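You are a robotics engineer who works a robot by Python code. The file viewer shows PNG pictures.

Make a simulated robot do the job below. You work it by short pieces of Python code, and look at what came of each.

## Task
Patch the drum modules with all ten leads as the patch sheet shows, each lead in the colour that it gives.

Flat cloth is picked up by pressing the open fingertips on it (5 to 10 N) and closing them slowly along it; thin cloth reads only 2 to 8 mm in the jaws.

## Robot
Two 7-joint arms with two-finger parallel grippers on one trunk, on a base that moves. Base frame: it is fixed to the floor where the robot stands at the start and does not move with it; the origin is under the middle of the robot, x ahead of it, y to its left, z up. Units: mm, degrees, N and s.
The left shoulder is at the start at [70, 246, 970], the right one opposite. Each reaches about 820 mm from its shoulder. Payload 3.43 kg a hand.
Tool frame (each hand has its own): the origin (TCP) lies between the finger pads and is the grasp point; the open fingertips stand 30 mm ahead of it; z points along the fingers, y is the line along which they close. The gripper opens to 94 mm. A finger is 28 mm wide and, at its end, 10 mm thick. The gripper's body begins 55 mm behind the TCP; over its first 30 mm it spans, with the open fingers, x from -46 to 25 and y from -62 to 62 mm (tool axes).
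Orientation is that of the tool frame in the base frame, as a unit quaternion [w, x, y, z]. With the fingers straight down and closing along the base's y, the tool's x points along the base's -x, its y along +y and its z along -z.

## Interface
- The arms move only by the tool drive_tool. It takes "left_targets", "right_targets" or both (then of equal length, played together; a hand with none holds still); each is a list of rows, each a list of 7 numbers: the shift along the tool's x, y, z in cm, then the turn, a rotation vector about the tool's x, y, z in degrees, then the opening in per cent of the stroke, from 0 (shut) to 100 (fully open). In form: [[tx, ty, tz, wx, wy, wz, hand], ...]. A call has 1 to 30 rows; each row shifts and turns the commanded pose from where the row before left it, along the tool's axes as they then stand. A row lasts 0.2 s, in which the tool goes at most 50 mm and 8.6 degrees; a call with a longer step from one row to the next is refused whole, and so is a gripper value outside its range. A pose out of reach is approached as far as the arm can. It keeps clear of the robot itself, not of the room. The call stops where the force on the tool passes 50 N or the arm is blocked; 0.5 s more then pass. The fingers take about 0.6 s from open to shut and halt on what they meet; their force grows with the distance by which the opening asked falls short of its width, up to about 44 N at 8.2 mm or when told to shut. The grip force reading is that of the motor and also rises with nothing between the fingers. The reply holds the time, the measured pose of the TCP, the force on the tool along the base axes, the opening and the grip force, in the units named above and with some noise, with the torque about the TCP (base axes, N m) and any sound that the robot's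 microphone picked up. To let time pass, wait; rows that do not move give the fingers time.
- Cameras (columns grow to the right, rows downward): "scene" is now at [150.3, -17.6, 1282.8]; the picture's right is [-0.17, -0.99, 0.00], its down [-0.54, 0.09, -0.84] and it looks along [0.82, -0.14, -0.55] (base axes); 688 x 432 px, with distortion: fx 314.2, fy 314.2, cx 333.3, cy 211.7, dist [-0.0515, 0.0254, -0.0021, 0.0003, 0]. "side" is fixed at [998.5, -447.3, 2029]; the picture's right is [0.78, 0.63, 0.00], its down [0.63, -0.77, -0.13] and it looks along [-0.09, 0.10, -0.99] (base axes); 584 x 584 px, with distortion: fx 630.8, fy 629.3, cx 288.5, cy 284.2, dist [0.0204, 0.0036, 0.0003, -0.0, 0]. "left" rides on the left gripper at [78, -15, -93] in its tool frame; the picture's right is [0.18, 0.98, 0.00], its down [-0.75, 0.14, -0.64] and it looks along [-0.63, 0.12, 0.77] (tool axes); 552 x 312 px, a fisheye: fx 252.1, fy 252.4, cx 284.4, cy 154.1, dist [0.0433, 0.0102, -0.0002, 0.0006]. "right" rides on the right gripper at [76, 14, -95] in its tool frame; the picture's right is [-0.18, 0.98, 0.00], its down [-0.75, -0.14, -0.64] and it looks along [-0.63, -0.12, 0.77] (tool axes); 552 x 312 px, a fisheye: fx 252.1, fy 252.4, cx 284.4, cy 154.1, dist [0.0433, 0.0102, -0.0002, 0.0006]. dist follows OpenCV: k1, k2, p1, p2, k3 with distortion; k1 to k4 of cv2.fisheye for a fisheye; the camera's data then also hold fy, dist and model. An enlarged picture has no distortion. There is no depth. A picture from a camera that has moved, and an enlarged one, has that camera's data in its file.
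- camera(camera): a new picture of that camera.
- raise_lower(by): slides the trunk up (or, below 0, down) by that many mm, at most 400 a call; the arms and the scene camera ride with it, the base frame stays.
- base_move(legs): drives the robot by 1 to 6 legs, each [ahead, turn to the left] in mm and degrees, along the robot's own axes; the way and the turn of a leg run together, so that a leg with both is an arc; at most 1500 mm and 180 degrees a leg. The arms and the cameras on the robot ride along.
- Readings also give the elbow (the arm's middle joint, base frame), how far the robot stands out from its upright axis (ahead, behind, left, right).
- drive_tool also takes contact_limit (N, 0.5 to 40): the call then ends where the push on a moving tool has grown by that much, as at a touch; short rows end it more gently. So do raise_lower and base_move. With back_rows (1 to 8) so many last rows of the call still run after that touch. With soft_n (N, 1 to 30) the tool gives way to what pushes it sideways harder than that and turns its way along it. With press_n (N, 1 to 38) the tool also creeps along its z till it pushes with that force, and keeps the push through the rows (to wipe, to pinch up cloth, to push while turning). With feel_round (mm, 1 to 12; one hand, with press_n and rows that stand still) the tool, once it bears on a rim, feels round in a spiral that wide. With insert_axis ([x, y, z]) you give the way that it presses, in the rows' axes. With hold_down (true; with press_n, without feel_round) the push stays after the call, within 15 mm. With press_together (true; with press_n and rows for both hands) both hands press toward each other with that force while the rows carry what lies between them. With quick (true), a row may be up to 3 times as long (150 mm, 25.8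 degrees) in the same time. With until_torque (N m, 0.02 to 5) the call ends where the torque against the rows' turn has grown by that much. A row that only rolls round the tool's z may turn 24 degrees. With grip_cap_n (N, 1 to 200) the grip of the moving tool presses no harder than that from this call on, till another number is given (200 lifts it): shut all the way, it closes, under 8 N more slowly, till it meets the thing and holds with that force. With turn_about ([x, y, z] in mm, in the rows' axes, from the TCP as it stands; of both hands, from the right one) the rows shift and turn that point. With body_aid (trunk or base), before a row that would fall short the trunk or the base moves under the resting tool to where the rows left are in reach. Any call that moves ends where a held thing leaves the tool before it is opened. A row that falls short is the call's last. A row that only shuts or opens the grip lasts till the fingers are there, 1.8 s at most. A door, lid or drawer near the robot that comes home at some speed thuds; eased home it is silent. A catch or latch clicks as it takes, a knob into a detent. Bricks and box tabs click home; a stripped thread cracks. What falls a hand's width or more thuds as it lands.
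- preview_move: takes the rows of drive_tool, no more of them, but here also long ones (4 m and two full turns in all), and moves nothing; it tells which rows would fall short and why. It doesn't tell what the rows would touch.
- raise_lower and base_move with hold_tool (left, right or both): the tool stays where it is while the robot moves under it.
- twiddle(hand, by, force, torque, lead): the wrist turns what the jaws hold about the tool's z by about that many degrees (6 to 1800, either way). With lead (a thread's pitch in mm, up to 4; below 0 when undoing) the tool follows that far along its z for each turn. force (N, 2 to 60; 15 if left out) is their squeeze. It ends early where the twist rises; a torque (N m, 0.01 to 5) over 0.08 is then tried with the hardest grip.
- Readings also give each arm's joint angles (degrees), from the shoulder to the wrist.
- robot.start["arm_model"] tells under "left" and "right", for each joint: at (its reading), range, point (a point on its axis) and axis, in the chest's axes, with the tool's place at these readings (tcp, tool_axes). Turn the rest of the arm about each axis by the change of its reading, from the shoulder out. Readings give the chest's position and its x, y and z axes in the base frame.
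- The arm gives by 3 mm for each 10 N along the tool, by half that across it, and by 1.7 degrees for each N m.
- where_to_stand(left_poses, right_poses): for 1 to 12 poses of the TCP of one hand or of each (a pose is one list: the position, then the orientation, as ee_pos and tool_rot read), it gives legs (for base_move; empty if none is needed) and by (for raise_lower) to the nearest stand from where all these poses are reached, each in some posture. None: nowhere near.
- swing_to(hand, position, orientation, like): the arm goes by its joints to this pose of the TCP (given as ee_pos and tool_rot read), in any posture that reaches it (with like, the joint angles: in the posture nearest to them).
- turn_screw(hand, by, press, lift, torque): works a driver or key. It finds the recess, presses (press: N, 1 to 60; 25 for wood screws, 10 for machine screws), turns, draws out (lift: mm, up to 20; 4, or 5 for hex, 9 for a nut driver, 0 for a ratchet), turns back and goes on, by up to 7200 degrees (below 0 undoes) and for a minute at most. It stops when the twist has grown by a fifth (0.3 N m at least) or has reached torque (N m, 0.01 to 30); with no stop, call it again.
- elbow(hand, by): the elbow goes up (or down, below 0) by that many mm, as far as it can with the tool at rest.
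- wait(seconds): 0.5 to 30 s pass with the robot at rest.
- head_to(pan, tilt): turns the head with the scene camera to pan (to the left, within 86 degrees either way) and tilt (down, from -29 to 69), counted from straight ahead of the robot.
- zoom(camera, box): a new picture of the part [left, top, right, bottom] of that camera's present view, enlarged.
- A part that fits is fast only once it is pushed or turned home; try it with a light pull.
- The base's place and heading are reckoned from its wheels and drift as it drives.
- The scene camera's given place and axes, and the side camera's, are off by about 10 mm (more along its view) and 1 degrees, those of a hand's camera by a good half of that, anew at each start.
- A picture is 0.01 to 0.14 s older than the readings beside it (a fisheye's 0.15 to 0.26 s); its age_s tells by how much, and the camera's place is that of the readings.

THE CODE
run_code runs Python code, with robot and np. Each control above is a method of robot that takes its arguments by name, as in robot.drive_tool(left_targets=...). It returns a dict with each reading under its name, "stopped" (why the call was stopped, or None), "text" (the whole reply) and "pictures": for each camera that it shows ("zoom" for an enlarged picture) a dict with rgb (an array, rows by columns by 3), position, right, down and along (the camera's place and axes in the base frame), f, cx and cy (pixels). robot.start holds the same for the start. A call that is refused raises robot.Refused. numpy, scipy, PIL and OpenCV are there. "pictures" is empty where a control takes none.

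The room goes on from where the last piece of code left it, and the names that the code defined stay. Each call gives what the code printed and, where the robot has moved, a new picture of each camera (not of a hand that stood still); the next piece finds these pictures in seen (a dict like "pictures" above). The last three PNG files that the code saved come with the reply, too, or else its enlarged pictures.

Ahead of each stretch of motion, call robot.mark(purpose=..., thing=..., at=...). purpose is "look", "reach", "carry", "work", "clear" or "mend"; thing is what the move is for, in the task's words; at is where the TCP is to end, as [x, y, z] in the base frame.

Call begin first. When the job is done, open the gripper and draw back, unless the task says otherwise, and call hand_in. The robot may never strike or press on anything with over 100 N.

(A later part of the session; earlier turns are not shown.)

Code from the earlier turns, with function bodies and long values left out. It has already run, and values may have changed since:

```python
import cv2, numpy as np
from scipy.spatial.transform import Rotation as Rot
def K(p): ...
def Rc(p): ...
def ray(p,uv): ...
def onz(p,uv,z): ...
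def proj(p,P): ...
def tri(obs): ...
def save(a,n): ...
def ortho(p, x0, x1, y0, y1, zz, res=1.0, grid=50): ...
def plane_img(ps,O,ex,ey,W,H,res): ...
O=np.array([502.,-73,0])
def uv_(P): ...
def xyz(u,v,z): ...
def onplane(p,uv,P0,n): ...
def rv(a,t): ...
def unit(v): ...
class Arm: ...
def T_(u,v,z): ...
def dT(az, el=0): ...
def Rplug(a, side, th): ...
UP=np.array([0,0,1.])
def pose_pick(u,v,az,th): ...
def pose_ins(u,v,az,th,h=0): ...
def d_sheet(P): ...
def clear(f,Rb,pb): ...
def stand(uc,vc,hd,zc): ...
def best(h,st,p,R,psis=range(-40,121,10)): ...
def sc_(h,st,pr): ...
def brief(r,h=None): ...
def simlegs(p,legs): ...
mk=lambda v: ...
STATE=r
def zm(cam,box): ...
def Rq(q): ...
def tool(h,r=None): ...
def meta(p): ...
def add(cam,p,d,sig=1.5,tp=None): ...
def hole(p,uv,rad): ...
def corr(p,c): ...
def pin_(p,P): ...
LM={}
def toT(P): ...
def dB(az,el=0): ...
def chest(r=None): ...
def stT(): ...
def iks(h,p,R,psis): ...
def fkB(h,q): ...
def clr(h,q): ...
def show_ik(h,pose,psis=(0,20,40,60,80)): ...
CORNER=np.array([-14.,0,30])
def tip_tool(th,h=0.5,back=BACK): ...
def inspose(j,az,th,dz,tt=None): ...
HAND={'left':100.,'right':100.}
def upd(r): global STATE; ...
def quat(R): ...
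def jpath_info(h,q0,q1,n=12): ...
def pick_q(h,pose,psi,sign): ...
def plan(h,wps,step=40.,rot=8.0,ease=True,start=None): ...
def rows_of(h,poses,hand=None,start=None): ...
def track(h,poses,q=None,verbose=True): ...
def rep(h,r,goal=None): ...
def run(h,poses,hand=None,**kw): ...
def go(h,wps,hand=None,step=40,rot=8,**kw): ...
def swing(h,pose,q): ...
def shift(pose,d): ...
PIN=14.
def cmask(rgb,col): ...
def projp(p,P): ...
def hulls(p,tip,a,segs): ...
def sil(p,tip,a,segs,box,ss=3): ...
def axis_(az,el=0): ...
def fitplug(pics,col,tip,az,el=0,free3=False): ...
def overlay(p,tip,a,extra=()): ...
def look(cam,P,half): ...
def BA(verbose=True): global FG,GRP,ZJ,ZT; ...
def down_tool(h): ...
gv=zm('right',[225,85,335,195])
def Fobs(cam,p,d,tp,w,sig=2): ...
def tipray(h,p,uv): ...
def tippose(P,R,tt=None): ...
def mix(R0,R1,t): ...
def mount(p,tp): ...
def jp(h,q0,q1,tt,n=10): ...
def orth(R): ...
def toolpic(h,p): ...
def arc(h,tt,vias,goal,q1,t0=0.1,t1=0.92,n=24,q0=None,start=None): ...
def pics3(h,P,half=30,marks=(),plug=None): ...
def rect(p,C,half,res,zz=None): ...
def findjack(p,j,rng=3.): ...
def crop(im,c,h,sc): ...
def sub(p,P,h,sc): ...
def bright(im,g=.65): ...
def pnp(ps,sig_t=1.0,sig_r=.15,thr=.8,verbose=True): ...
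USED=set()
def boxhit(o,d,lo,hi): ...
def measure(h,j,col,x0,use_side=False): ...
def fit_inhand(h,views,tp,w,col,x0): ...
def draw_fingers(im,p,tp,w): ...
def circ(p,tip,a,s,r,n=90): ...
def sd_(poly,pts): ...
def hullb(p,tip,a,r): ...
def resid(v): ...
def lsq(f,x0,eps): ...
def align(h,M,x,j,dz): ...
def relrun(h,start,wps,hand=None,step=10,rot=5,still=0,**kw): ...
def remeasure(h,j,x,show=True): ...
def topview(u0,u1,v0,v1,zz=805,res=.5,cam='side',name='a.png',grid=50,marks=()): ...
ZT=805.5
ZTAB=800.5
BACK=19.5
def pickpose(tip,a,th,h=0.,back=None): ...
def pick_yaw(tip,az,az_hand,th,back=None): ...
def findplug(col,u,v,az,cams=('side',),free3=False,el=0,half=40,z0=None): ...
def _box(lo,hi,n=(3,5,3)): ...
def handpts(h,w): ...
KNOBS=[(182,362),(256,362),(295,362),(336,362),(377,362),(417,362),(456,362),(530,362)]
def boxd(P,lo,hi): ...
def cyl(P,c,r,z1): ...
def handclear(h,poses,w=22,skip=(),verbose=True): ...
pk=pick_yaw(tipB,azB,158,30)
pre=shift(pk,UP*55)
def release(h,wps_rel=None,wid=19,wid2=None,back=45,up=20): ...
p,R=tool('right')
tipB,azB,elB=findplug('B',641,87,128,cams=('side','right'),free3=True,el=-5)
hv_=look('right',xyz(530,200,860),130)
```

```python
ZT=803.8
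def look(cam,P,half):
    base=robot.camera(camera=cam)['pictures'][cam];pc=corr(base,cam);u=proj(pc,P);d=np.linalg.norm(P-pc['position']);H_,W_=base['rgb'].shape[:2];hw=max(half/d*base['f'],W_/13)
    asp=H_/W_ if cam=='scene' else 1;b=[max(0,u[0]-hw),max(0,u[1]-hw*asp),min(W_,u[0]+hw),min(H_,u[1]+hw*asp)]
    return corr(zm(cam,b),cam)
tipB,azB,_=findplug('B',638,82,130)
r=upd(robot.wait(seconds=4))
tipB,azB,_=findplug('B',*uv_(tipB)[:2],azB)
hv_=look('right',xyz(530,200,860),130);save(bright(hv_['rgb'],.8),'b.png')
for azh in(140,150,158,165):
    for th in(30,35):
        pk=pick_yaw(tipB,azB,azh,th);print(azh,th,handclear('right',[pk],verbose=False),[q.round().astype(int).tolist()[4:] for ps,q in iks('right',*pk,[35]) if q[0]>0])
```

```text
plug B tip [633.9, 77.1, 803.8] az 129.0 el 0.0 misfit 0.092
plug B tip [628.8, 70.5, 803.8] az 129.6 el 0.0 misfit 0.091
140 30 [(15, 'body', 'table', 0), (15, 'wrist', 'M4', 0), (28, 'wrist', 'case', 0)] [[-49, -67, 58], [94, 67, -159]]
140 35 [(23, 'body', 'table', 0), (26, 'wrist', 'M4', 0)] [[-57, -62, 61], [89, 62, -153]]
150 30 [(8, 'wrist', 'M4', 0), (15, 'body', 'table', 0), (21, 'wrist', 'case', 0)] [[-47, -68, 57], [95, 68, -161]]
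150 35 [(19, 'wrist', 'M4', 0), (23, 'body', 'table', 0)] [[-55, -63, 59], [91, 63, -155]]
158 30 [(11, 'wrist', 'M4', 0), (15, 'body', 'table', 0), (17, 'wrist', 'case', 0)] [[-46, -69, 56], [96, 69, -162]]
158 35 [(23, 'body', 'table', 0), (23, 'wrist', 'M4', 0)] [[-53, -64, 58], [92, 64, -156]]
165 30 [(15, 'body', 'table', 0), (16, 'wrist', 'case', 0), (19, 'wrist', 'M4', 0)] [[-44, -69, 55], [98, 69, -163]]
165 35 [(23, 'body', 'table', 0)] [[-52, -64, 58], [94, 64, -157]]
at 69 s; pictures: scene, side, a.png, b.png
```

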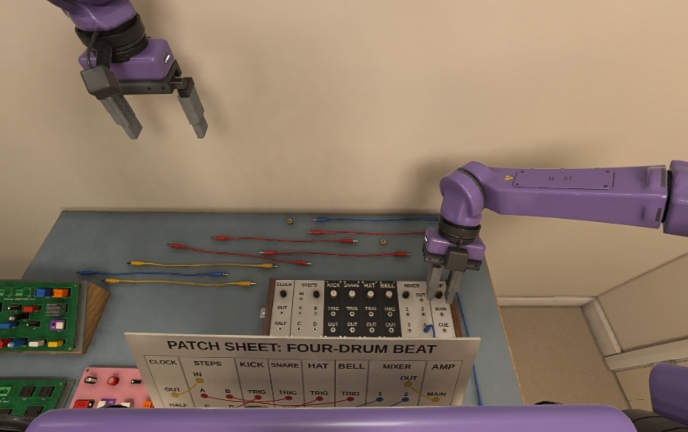

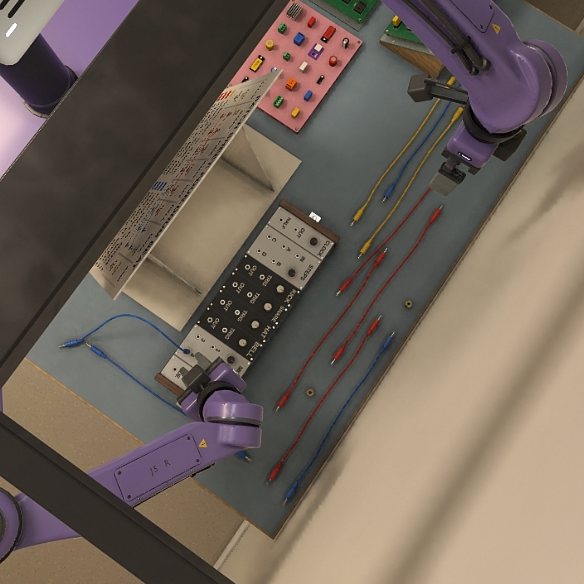

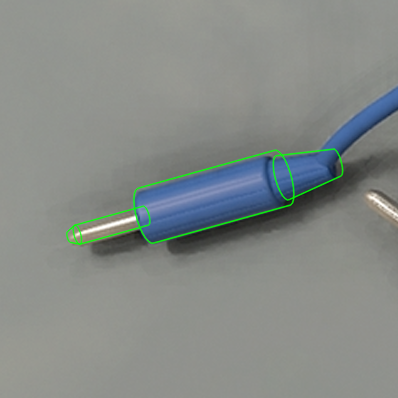

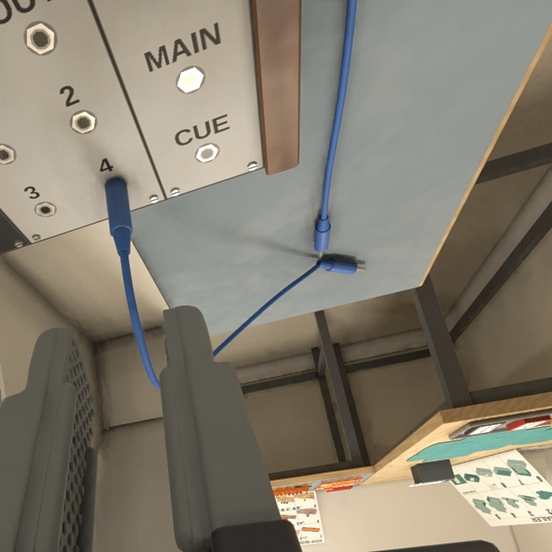

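```python
vel=xyz(-1.3,-1.6,0)-O
for i in range(5):
    t0=STATE['clock'];r=upd(robot.wait(seconds=2));g_=tipB+vel*min(r['clock']-t0,5)
    t2,azB,_=findplug('B',*uv_(g_)[:2],azB);vel=(t2-tipB)/(r['clock']-t0);tipB=t2;print(r['clock'],np.linalg.norm(vel).round(2))
    if np.linalg.norm(vel)<.15 or uv_(tipB)[1]<45: break
topview(400,700,10,340,res=.5,name='b.png');None
```

```text
plug B tip [621.3, 60.6, 803.8] az 128.1 el 0.0 misfit 0.090
74.5 2.1
plug B tip [617.2, 55.3, 803.8] az 128.2 el 0.0 misfit 0.080
77.1 2.61
plug B tip [612.7, 49.4, 803.8] az 128.6 el 0.0 misfit 0.078
79.7 2.84
plug B tip [608.1, 43.5, 803.8] az 128.0 el 0.0 misfit 0.082
82.3 2.88
at 83 s; pictures: scene, side, a.png, b.png
```

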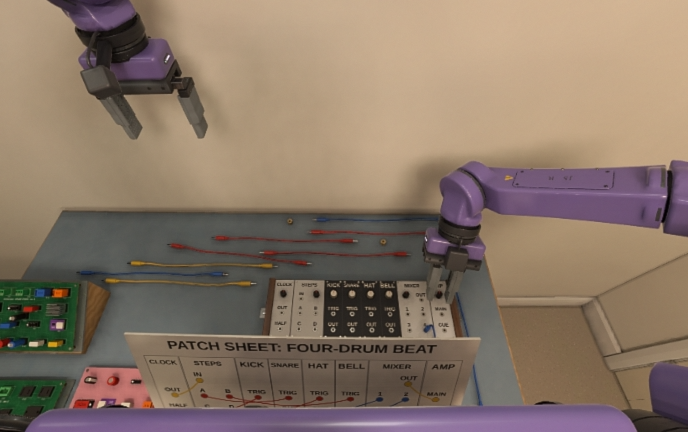

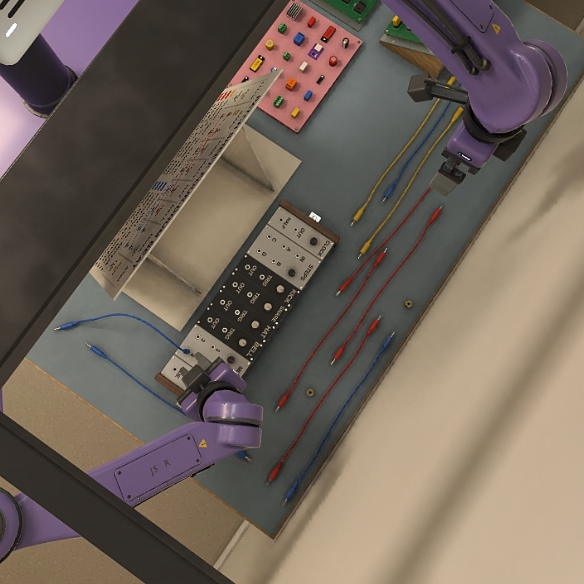

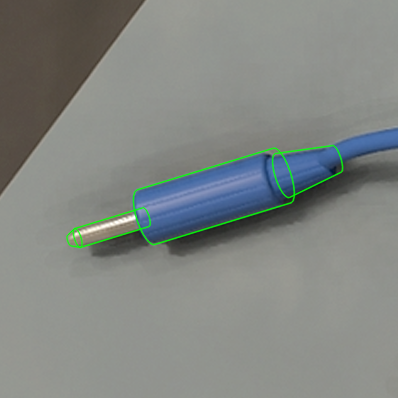

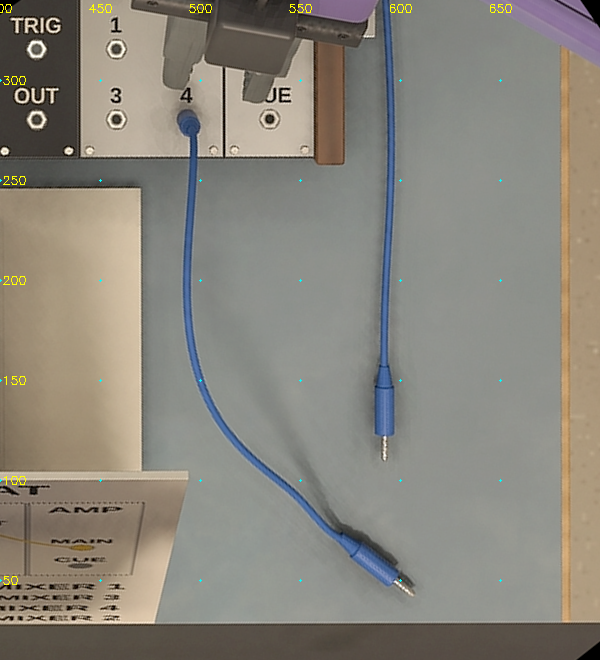

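```python
guess=xyz(597,29,ZT)
for azh in(145,152,160):
    pk=pick_yaw(guess,128,azh,32);print(azh,handclear('right',[pk,shift(pk,UP*60)],w=34,verbose=False))
    for ps_,q in iks('right',*pk,[20,35,50,65]):
        if q[0]>0 and q[5]>0: print('   ',ps_,q.round(),round(clr('right',q)))
pk=pick_yaw(guess,128,156,32);pre=shift(pk,UP*60);qb=pick_q('right',pre,55,1)
wps=arc('right',np.zeros(3),[xyz(570,300,975),xyz(610,170,950)],pre,qb,t0=0,t1=.9)
ps=plan('right',wps,step=40,rot=8.3);track('right',ps);handclear('right',ps,30)
```

```text
145 [(2, 'body', 'sheet', 1), (6, 'wrist', 'sheet', 1), (14, 'cam', 'sheet', 0), (18, 'body', 'table', 0), (30, 'wrist', 'gusset', 0)]
    20 [  90.  -13.    8.  122.  129.   39. -158.] 19
    35 [  88.    0.   14.  122.  107.   51. -149.] 19
    50 [  84.   14.   20.  122.   90.   64. -146.] 19
    65 [  78.   26.   28.  122.   75.   79. -148.] 19
152 [(3, 'body', 'sheet', 1), (17, 'wrist', 'sheet', 1), (18, 'body', 'table', 0), (24, 'cam', 'sheet', 0)]
    20 [  90.   -5.    8.  122.  127.   40. -158.] 28
    35 [  88.    9.   14.  122.  106.   52. -149.] 28
    50 [  83.   22.   21.  122.   89.   65. -147.] 28
    65 [  77.   35.   30.  122.   74.   80. -149.] 28
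160 [(12, 'body', 'sheet', 1), (18, 'body', 'table', 0)]
    20 [  91.    5.    8.  122.  125.   42. -158.] 38
    35 [  88.   18.   15.  122.  104.   53. -150.] 38
    50 [  83.   32.   22.  122.   88.   67. -148.] 38
    65 [  75.   44.   33.  122.   73.   82. -151.] 38
   ([510, 336, 969], 67, [108, 53, 48, 115, 93, 92, 25], 6, 118)
   ([560, 310, 975], 67, [112, 59, 42, 118, 86, 101, -14], 9, 118)
   ([583, 281, 974], 67, [114, 62, 39, 121, 80, 107, -48], 8, 118)
   ([599, 240, 967], 67, [115, 65, 33, 127, 74, 110, -81], 8, 118)
   ([609, 195, 957], 67, [114, 67, 28, 132, 69, 111, -111], 7, 103)
   ([608, 153, 944], 64, [110, 63, 24, 135, 68, 106, -136], 6, 82)
   ([591, 104, 917], 64, [97, 55, 28, 136, 69, 98, -157], 4, 48)
   ([563, 66, 888], 71, [83, 48, 33, 134, 69, 90, -150], 4, 14)
rows 27 worst clearance 14 max joint step 10
hand clearance (mm, part, thing, row): [(5, 'body', 'sheet', 26), (24, 'wrist', 'sheet', 26), (26, 'cam', 'sheet', 20)]
at 83 s; pictures: none, as the robot has not moved
```

```python
pk=pick_yaw(guess,128,172,31);pre=shift(pk,UP*45);qb=pick_q('right',pre,55,1)
wps=arc('right',np.zeros(3),[xyz(570,305,975),xyz(615,170,945)],pre,qb,t0=0,t1=.9)
ps=plan('right',wps,step=40,rot=8.3);track('right',ps,verbose=False);res=handclear('right',ps,40)
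if not res or res[0][0]>=15:
    robot.mark(purpose='reach',thing='free plug of the blue lead',at=pk[0].round().tolist())
    r=run('right',ps,hand=44)
    topview(450,700,0,250,res=.5,name='b.png');print(STATE['clock'])
```

```text
rows 26 worst clearance 40 max joint step 11
hand clearance (mm, part, thing, row): []
right uvz [567.1, 68.7, 874.6] F [0.5, 0.2, 0.8] w 41.4 grip 0.1 q [86, 55, 28, 129, 79, 80, -151] psi 59 clr 39 err [-0.2, 1.2, 1.6] 0.2deg | stopped: None ["right joints allow a turn about the tool's z of: [330.0, -20.0]"]
88.8
at 89 s; pictures: scene, right, side, b.png
```

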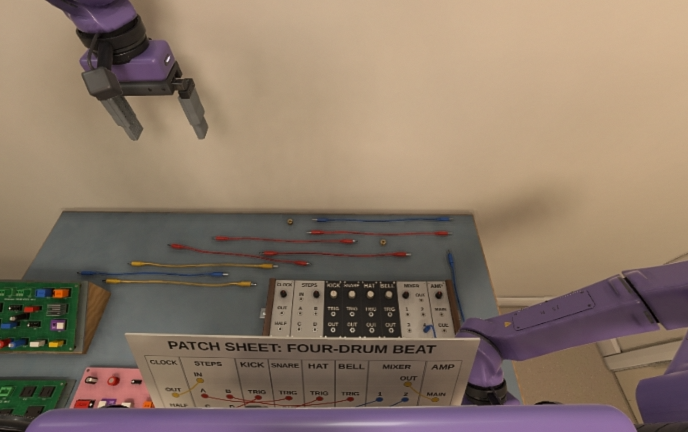

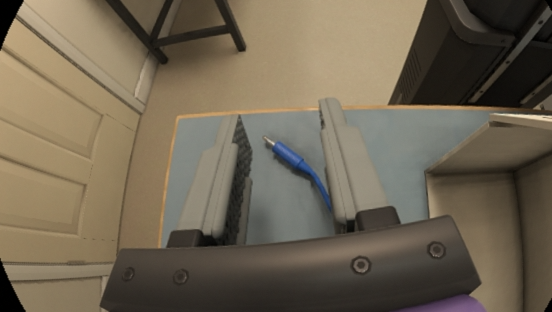

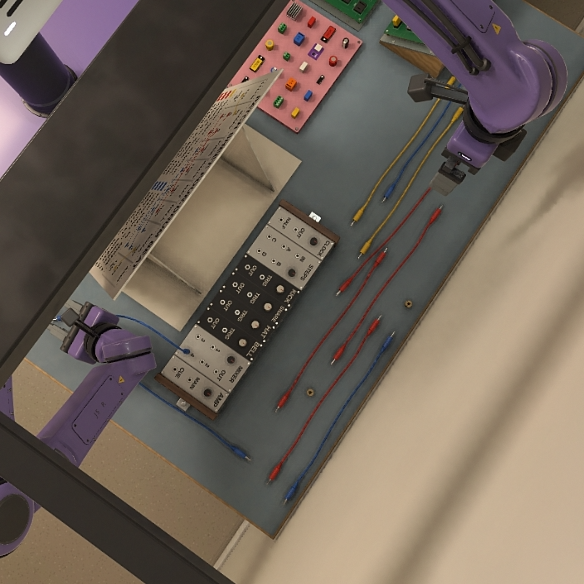

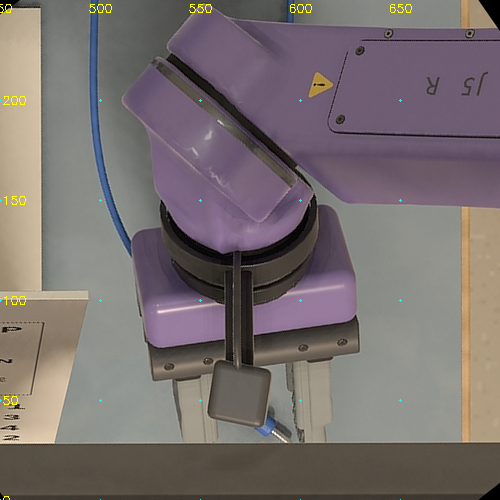

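```python
def hand_guess(h,uv): p=corr(robot.camera(camera=h)['pictures'][h],h);return uv_(onz(p,uv,ZT))
g_=hand_guess('right',(263,137));print(g_)
tipB,azB,_=findplug('B',g_[0],g_[1],128,cams=('right',))
tipB2,azB2,_=findplug('B',*uv_(tipB)[:2],azB,cams=('right',));print(robot.camera(camera='right')['text'][-60:])
```

```text
[596.25624473  26.21603993 803.8       ]
plug B tip [590.8, 18.6, 803.8] az 128.4 el 0.0 misfit 0.082
plug B tip [590.4, 18.0, 803.8] az 127.4 el 0.0 misfit 0.074
taken
at 94 s; pictures: a.png
```

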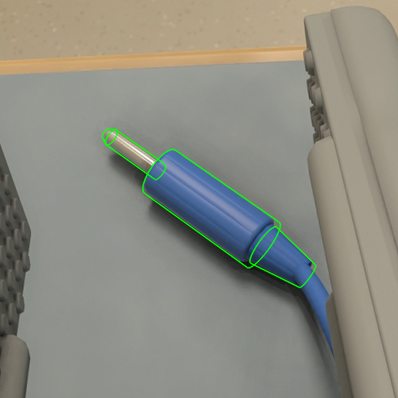

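```python
pk=pick_yaw(tipB2+xyz(-.7,-1,0)-O,azB2,170,31,back=18);handclear('right',[pk],41)
r=go('right',[shift(pk,UP*1.5)],step=18)
r=upd(robot.drive_tool(right_targets=[[0,0,0,0,0,0,g] for g in(44,36,28,21,15,15)],press_n=2,insert_axis=down_tool('right')));HAND['right']=15;rep('right',r)
def nearpic(h):
    b=[225,75,335,185] if h=='right' else [232,70,342,180];return zm(h,b)
v=nearpic('right');save(bright(v['rgb'],.8),'a.png');p,R=tool('right');print(uv_(p+R@CORNER).round(1))
```

```text
hand clearance (mm, part, thing, row): [(16, 'body', 'table', 0), (28, 'body', 'sheet', 0)]
right uvz [559.1, 54.1, 827.5] F [-0.9, 0.4, 0.8] w 41.4 grip 0.0 q [75, 48, 31, 122, 79, 74, -148] psi 59 clr 37 err [-1.3, -0.2, -2.0] 0.5deg | stopped: None ["right joints allow a turn about the tool's z of: [330.0, -20.0]"]
right uvz [559.1, 54.5, 827.4] F [1.1, -0.5, 3.4] w 14.2 grip 0.0 q [75, 48, 31, 122, 79, 74, -148] psi 59 clr 37 | stopped: None ["right joints allow a turn about the tool's z of: [330.0, -20.0]"]
[562.3  36.5 799.8]
at 100 s; pictures: scene, right, side, a.png
```

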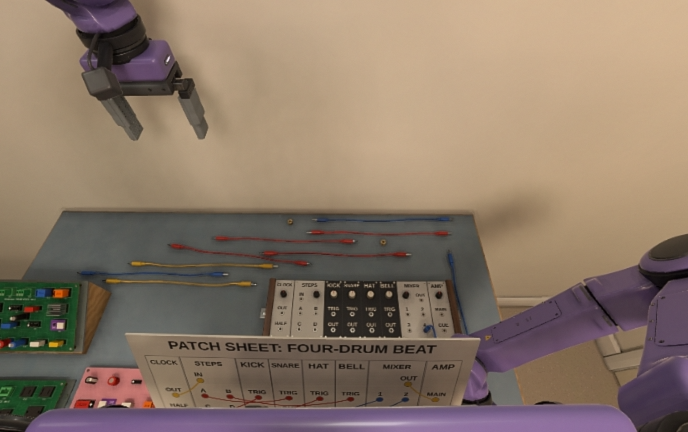

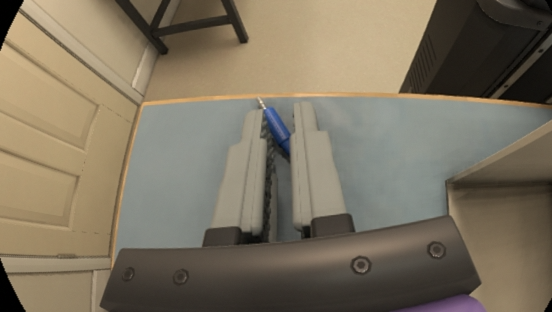

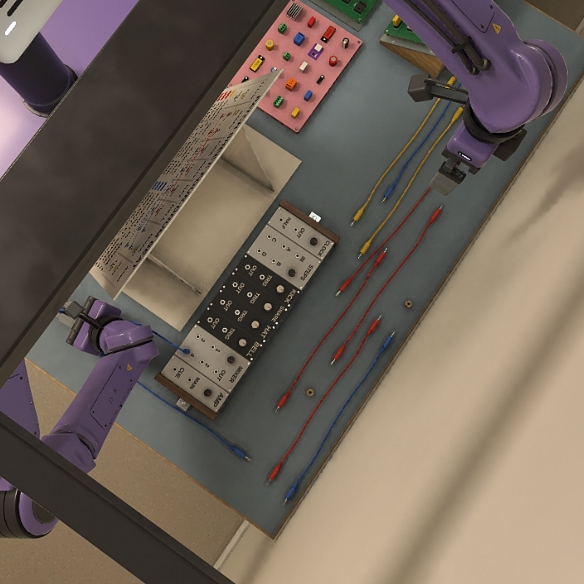

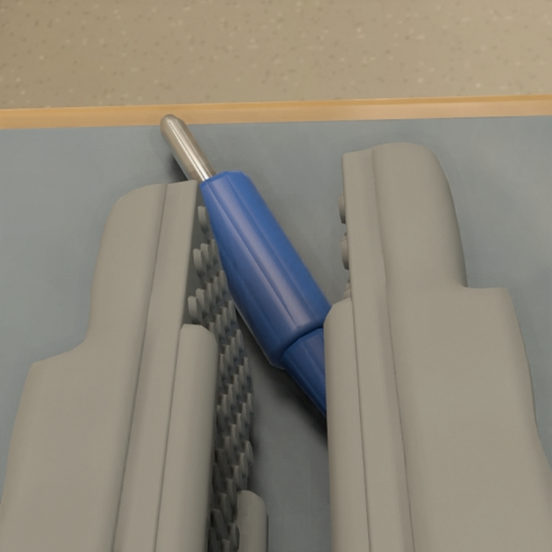

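```python
v=nearpic('right');vc=corr(v,'right');pt,Rt=toolpic('right',v);c=pt+Rt@CORNER;fw=unit(np.r_[Rt[:2,2],0]);lat=Rt[:,1]
for nm,uv in(('tip',(167,117)),('front',(216,184)),('rear',(300,340))):
    for zz in(ZT,ZT+4): P=onz(vc,uv,zz);print(nm,zz,'ahead %.1f side %.1f'%((P-c)@fw,(P-c)@lat),end=' | ')
    print()
print(uv_(c))
save(bright(draw_fingers(v['rgb'].copy(),vc,(pt,Rt),14.2),.8),'a.png')
```

```text
tip 803.8 ahead 36.0 side -15.3 | tip 807.8 ahead 33.4 side -14.4 | 
front 803.8 ahead 24.9 side -9.6 | front 807.8 ahead 22.7 side -8.9 | 
rear 803.8 ahead 2.0 side -1.2 | rear 807.8 ahead 0.4 side -0.7 | 
[564.10758952  36.83142836 800.41898075]
at 100 s; pictures: a.png
```

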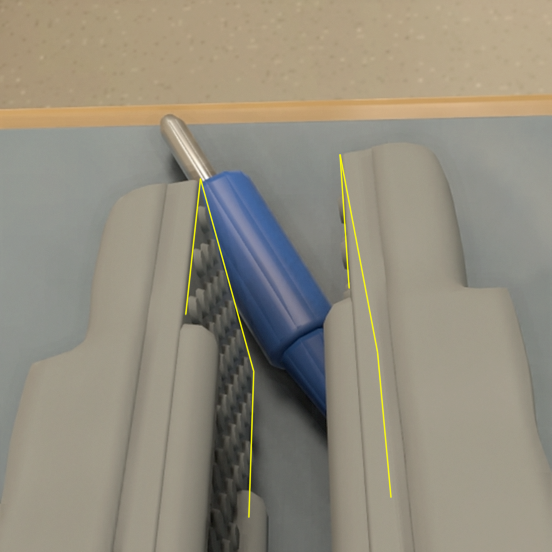

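```python
robot.mark(purpose='mend',thing='free plug of the blue lead',at=(pt+fw*10).round().tolist())
p,R=tool('right');Rn=Rot.from_rotvec(UP*np.radians(6)).as_matrix()@R;c=p+R@CORNER+fw*10.5-lat*3.5
g=(c+UP*.8-Rn@CORNER,Rn);handclear('right',[g],24)
ps=[(p+UP*.8,R)]+plan('right',[g],step=6,rot=4,start=(p+UP*.8,R));r=run('right',ps,hand=26)
v1=nearpic('right')
r=upd(robot.drive_tool(right_targets=[[0,0,0,0,0,0,g_] for g_ in(22,17,12,8,0,0,0)],press_n=2,insert_axis=down_tool('right')));HAND['right']=0;rep('right',r)
v=nearpic('right');save(bright(np.hstack([v1['rgb'],v['rgb']]),.8),'a.png')
```

```text
hand clearance (mm, part, thing, row): [(17, 'body', 'table', 0), (20, 'body', 'sheet', 0)]
right uvz [564.2, 44.6, 827.1] F [0.6, 0.3, 0.2] w 24.3 grip 0.1 q [75, 44, 30, 123, 75, 75, -147] psi 62 clr 29 err [1.7, 0.2, -1.1] 0.2deg | stopped: None ["right joints allow a turn about the tool's z of: [330.0, -20.0]"]
right uvz [563.8, 44.8, 826.9] F [-0.7, -0.3, 1.4] w 8.1 grip 44.2 q [75, 44, 30, 123, 76, 75, -147] psi 62 clr 29 | stopped: None ["right joints allow a turn about the tool's z of: [330.0, -20.0]"]
at 103 s; pictures: scene, right, side, a.png
```

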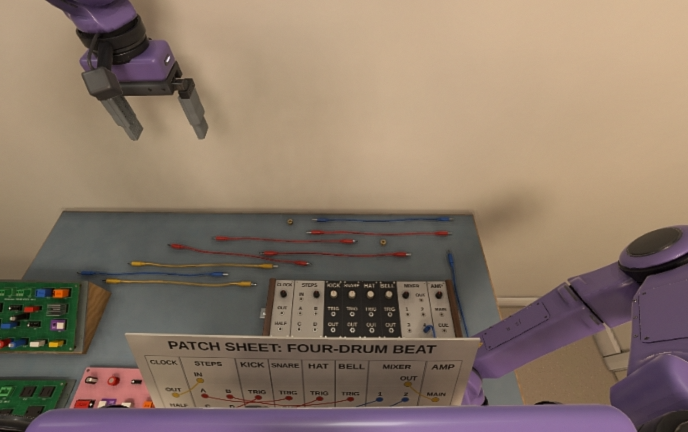

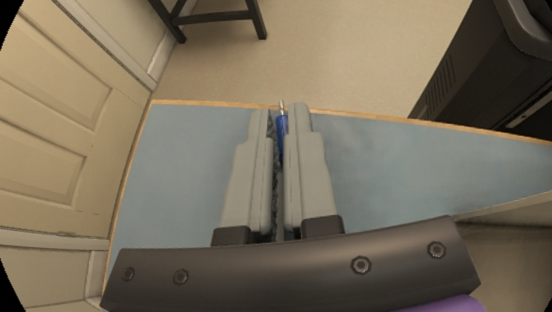

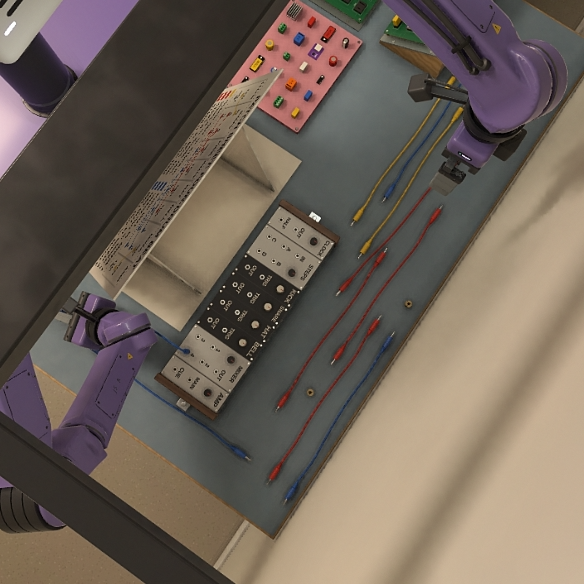

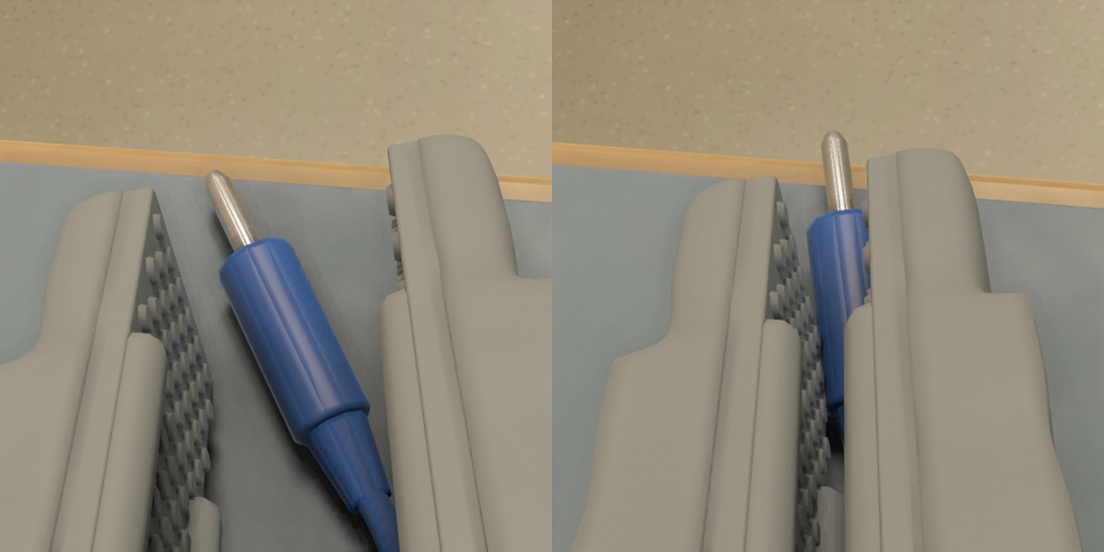

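```python
vc=corr(v,'right');pt,Rt=toolpic('right',v)
def ontable(h,v,uv):
    vc=corr(v,h);pt,Rt=toolpic(h,v);out=[]
    for dz in(3,5,7):
        P=onz(vc,uv,(pt+Rt@CORNER)[2]+dz);t=Rt.T@(P-pt);a=Rt.T@unit(np.r_[Rt[:2,2],0]);out.append(t)
        print('tip %d above corner:'%dz,t.round(1),'free of upper corner %.1f'%((t-[14,0,30])@a-PIN))
    return out[1]
TT=ontable('right',v,(281,131));ontable('right',gv,(284,74));None
```

```text
tip 3 above corner: [ 4.7 -0.6 55.2] free of upper corner 2.8
tip 5 above corner: [ 5.7 -0.4 53.1] free of upper corner 1.5
tip 7 above corner: [ 6.8 -0.2 51. ] free of upper corner 0.3
tip 3 above corner: [ 4.7 -0.2 56.1] free of upper corner 3.9
tip 5 above corner: [ 5.8 -0.  54. ] free of upper corner 2.6
tip 7 above corner: [ 6.9  0.2 51.9] free of upper corner 1.3
at 103 s; pictures: none, as the robot has not moved
```

```python
TT=np.array([6.5,0,52.]);Ri=Rplug(-UP,dB(0),32)
hov=tippose(LM['HO']+UP*18,Ri);qb=pick_q('right',hov,55,1)
wps=arc('right',TT,[xyz(572,35,840),xyz(560,170,945),xyz(480,255,980),xyz(400,280,950)],hov,qb,t0=.22,t1=.88,n=36)
ps=plan('right',wps,step=35,rot=8.3);q_=track('right',ps);res=handclear('right',ps,9)
def cablecheck(ps,tt,th,j):
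    a=np.array([np.sin(np.radians(th)),0,np.cos(np.radians(th))]);d=[np.linalg.norm(p+R@(tt-a*49)-LM[j]-UP*35) for p,R in ps];print('cable span start %.0f max %.0f end %.0f'%(d[0],max(d),d[-1]))
cablecheck(ps,TT,31,'M4')
```

```text
([562, 57, 839], 62, [77, 45, 30, 124, 77, 78, -149], 3, 32)
   ([556, 170, 938], 62, [102, 51, 33, 128, 85, 98, -146], 6, 64)
   ([550, 226, 983], 62, [114, 52, 35, 127, 89, 104, -112], 8, 81)
   ([515, 268, 1011], 62, [117, 47, 41, 124, 95, 102, -70], 9, 86)
   ([467, 290, 1022], 62, [116, 41, 47, 121, 101, 96, -24], 10, 91)
   ([402, 303, 999], 62, [111, 32, 52, 117, 105, 84, 26], 10, 107)
   ([377, 309, 911], 62, [99, 24, 49, 108, 103, 73, 43], 2, 100)
rows 30 worst clearance 32 max joint step 10
hand clearance (mm, part, thing, row): [(13, 'cam', 'sheet', 5), (22, 'body', 'sheet', 0), (27, 'body', 'table', 0)]
cable span start 248 max 248 end 118
at 103 s; pictures: none, as the robot has not moved
```

```python
wps=arc('right',TT,[xyz(580,40,840),xyz(585,175,945),xyz(490,262,980),xyz(400,282,950)],hov,qb,t0=.2,t1=.88,n=36)
ps=plan('right',wps,step=38,rot=8.4);q_=track('right',ps,verbose=False);res=handclear('right',ps,9);cablecheck(ps,TT,31,'M4')
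if res[0][0]>=20:
    robot.mark(purpose='carry',thing='blue lead to HAT OUT',at=tippose(LM['HO']-UP*14,Ri)[0].round().tolist())
    r=run('right',ps)
    RB=4.8;M=measure('right','HO','B',[6.5,0,52,32,0])
```

```text
rows 29 worst clearance 35 max joint step 11
hand clearance (mm, part, thing, row): [(26, 'body', 'sheet', 0), (27, 'body', 'table', 0), (27, 'cam', 'sheet', 5)]
cable span start 247 max 247 end 118
right uvz [376.9, 307.9, 914.2] F [0.0, -0.3, 0.1] w 8.1 grip 44.0 q [96, 27, 53, 108, 98, 76, 44] psi 66 clr 100 err [0.0, -0.7, 2.9] 0.5deg | stopped: None ["right joints allow a turn about the tool's z of: [130.0, -210.0]"]
pnp 12 jacks [-0.49, 2.53, -0.0, -0.15, -0.06, -0.02] rms 0.73
pnp 11 jacks [0.29, -0.15, 0.02, -0.0, -0.0, 0.0] rms 0.4
in hand: tip [5.2, 0.0, 54.1] pitch 29.7 score 20.0
tip minus jack (u,v,z) [0.18, -1.73, 21.76] lean u,v deg [-0.2, -1.6] | tool by jacks minus reading [0.4, 0.6, 2.2]
at 109 s; pictures: scene, right, side, a.png
```

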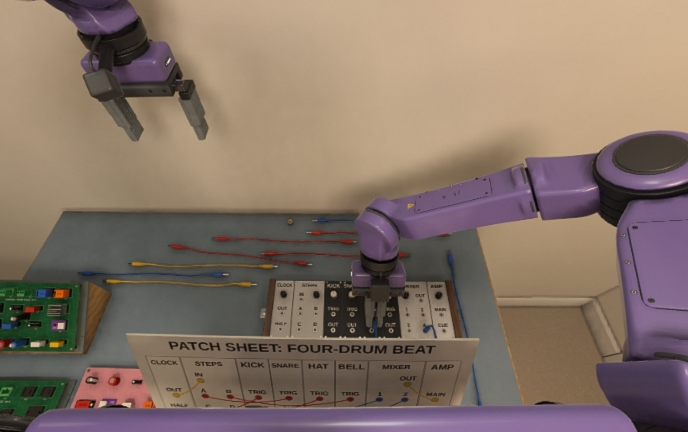

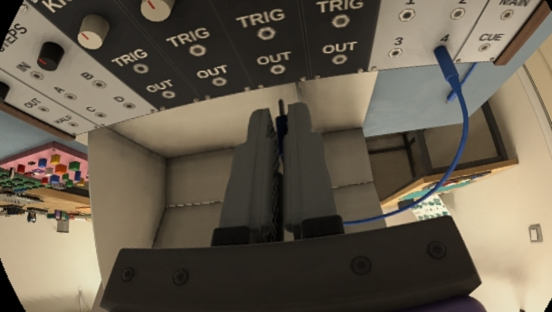

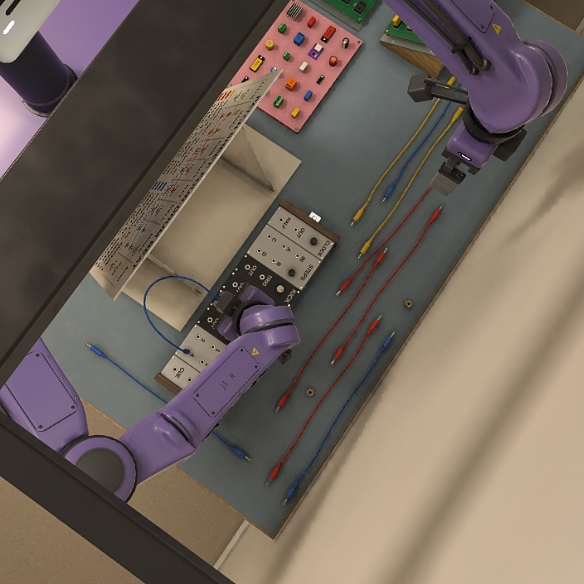

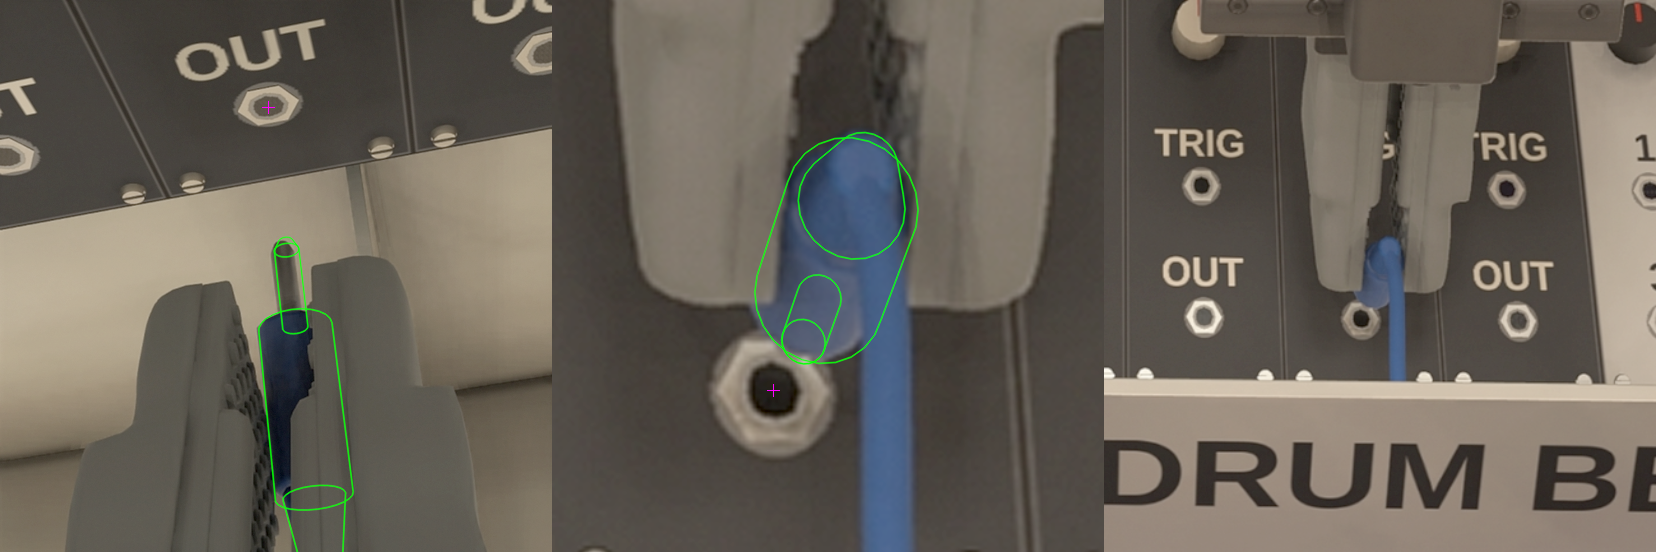

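```python
def settle(): return upd(robot.wait(seconds=.5))
settle();M=measure('right','HO','B',[5.5,0,53.5,31,0]);X=M['x'].copy()
```

```text
pnp 12 jacks [-0.69, 0.71, -0.01, 0.02, -0.04, 0.04] rms 0.48
pnp 11 jacks [0.34, -0.21, -0.02, -0.0, -0.0, 0.01] rms 0.34
in hand: tip [6.0, 0.0, 53.3] pitch 32.0 score 19.9
tip minus jack (u,v,z) [-0.16, -0.46, 20.71] lean u,v deg [-0.3, 0.5] | tool by jacks minus reading [0.3, 1.1, 0.8]
at 110 s; pictures: scene, side, a.png
```

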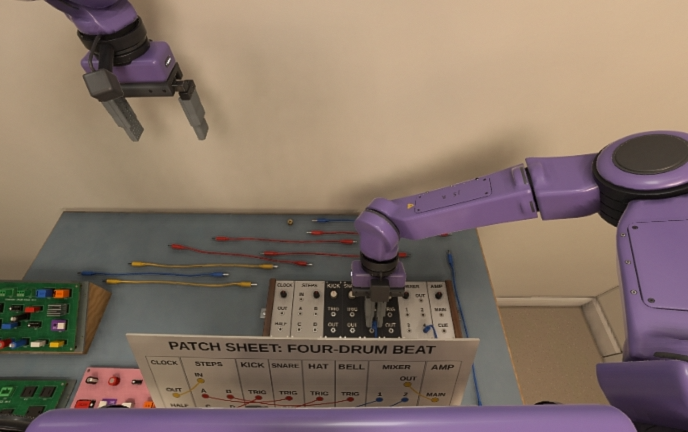

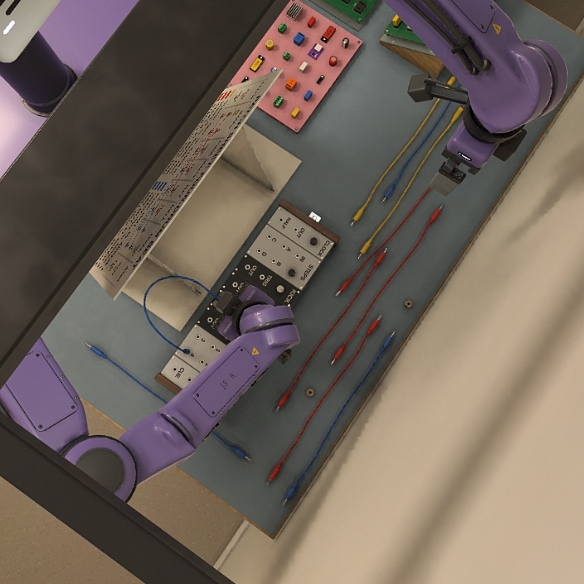

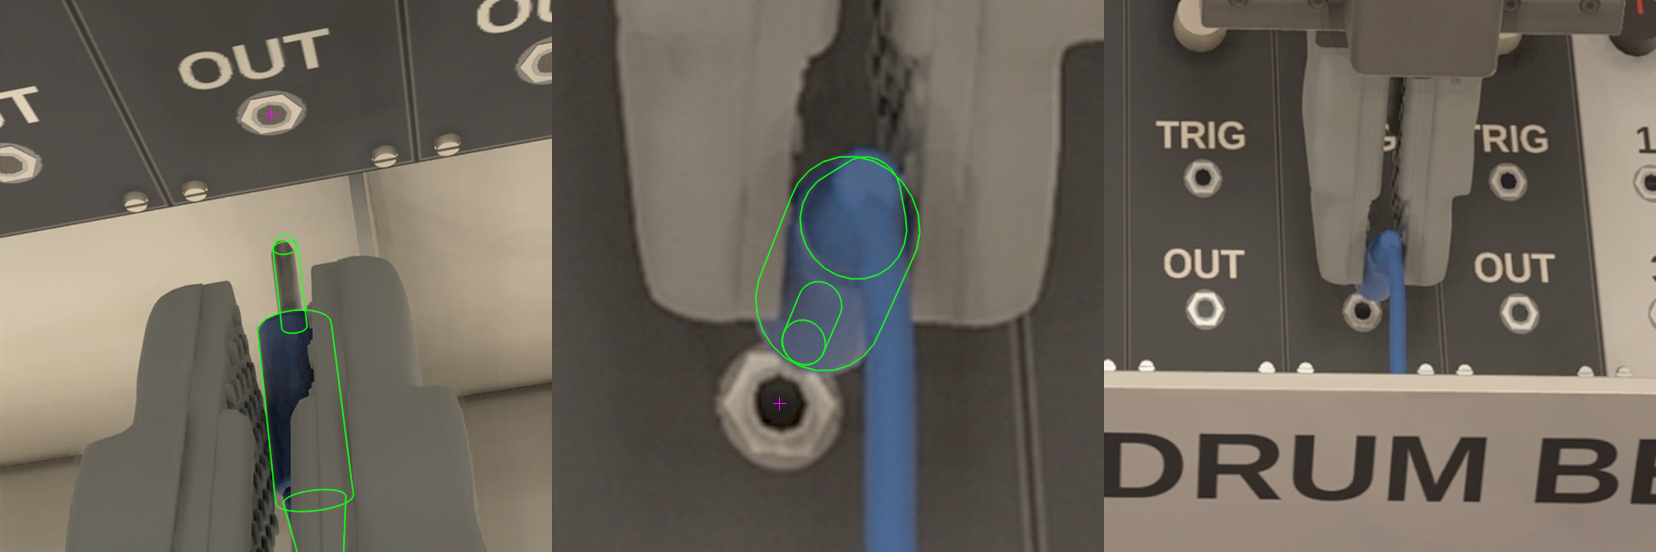

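```python
def insert(h,j,M,X,what):
    g=align(h,M,X,j,0)
    robot.mark(purpose='work',thing=what,at=(g[0]-UP*14).round().tolist())
    h0=(M['tp'][0]+M['tp'][1]@X[:3]-LM[j])[2]
    zs=[z for z in(14,9,5) if z<h0-3]+[2.5,.5,-1.5,-3.5,-5.5]
    ps=[shift(g,UP*z) for z in zs]
    if np.degrees(Rot.from_matrix(M['tp'][1].T@g[1]).magnitude())>4 or np.linalg.norm((M['tp'][0]-g[0])[:2])>4: ps=plan(h,[shift(g,UP*max(zs[0],h0-4))],5,4,start=M['tp'])+ps
    r=upd(robot.drive_tool(**{h+'_targets':rows_of(h,ps,0,start=M['tp'])},contact_limit=4));rep(h,r)
    if not r['stopped']:
        r=upd(robot.drive_tool(**{h+'_targets':rows_of(h,[shift(g,UP*z) for z in(-9,-12.5,-15.5,-17.5,-17.5,-17.5)],0,start=ps[-1])}));rep(h,r);print('torque',r[h+'_wrist_torque'])
    return remeasure(h,j,X)
X=np.array([5.8,0,53.2,31.2,0])
M2=insert('right','HO',M,X,'blue plug into HAT OUT')
```

```text
right uvz [376.8, 307.4, 894.0] F [0.7, -0.4, 1.2] w 8.1 grip 44.2 q [93, 25, 52, 106, 97, 74, 44] psi 66 clr 97 | stopped: stopped in row 8 (right hand): the force on the tool changed by as much as was asked; the commanded pose now lies on the row's line, as far along as the tool got ["right joints allow a turn about the tool's z of: [130.0, -210.0]", "stopped in row 8 (right hand): the force on the tool changed by as much as was asked; the commanded pose now lies on the row's line, as far along as the tool got"]
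tip minus jack [0.15, -1.4, -0.24] lean [0.1, -0.3] | by jacks minus reading [0.2, 0.6, -0.1]
at 112 s; pictures: scene, right, side, a.png
```

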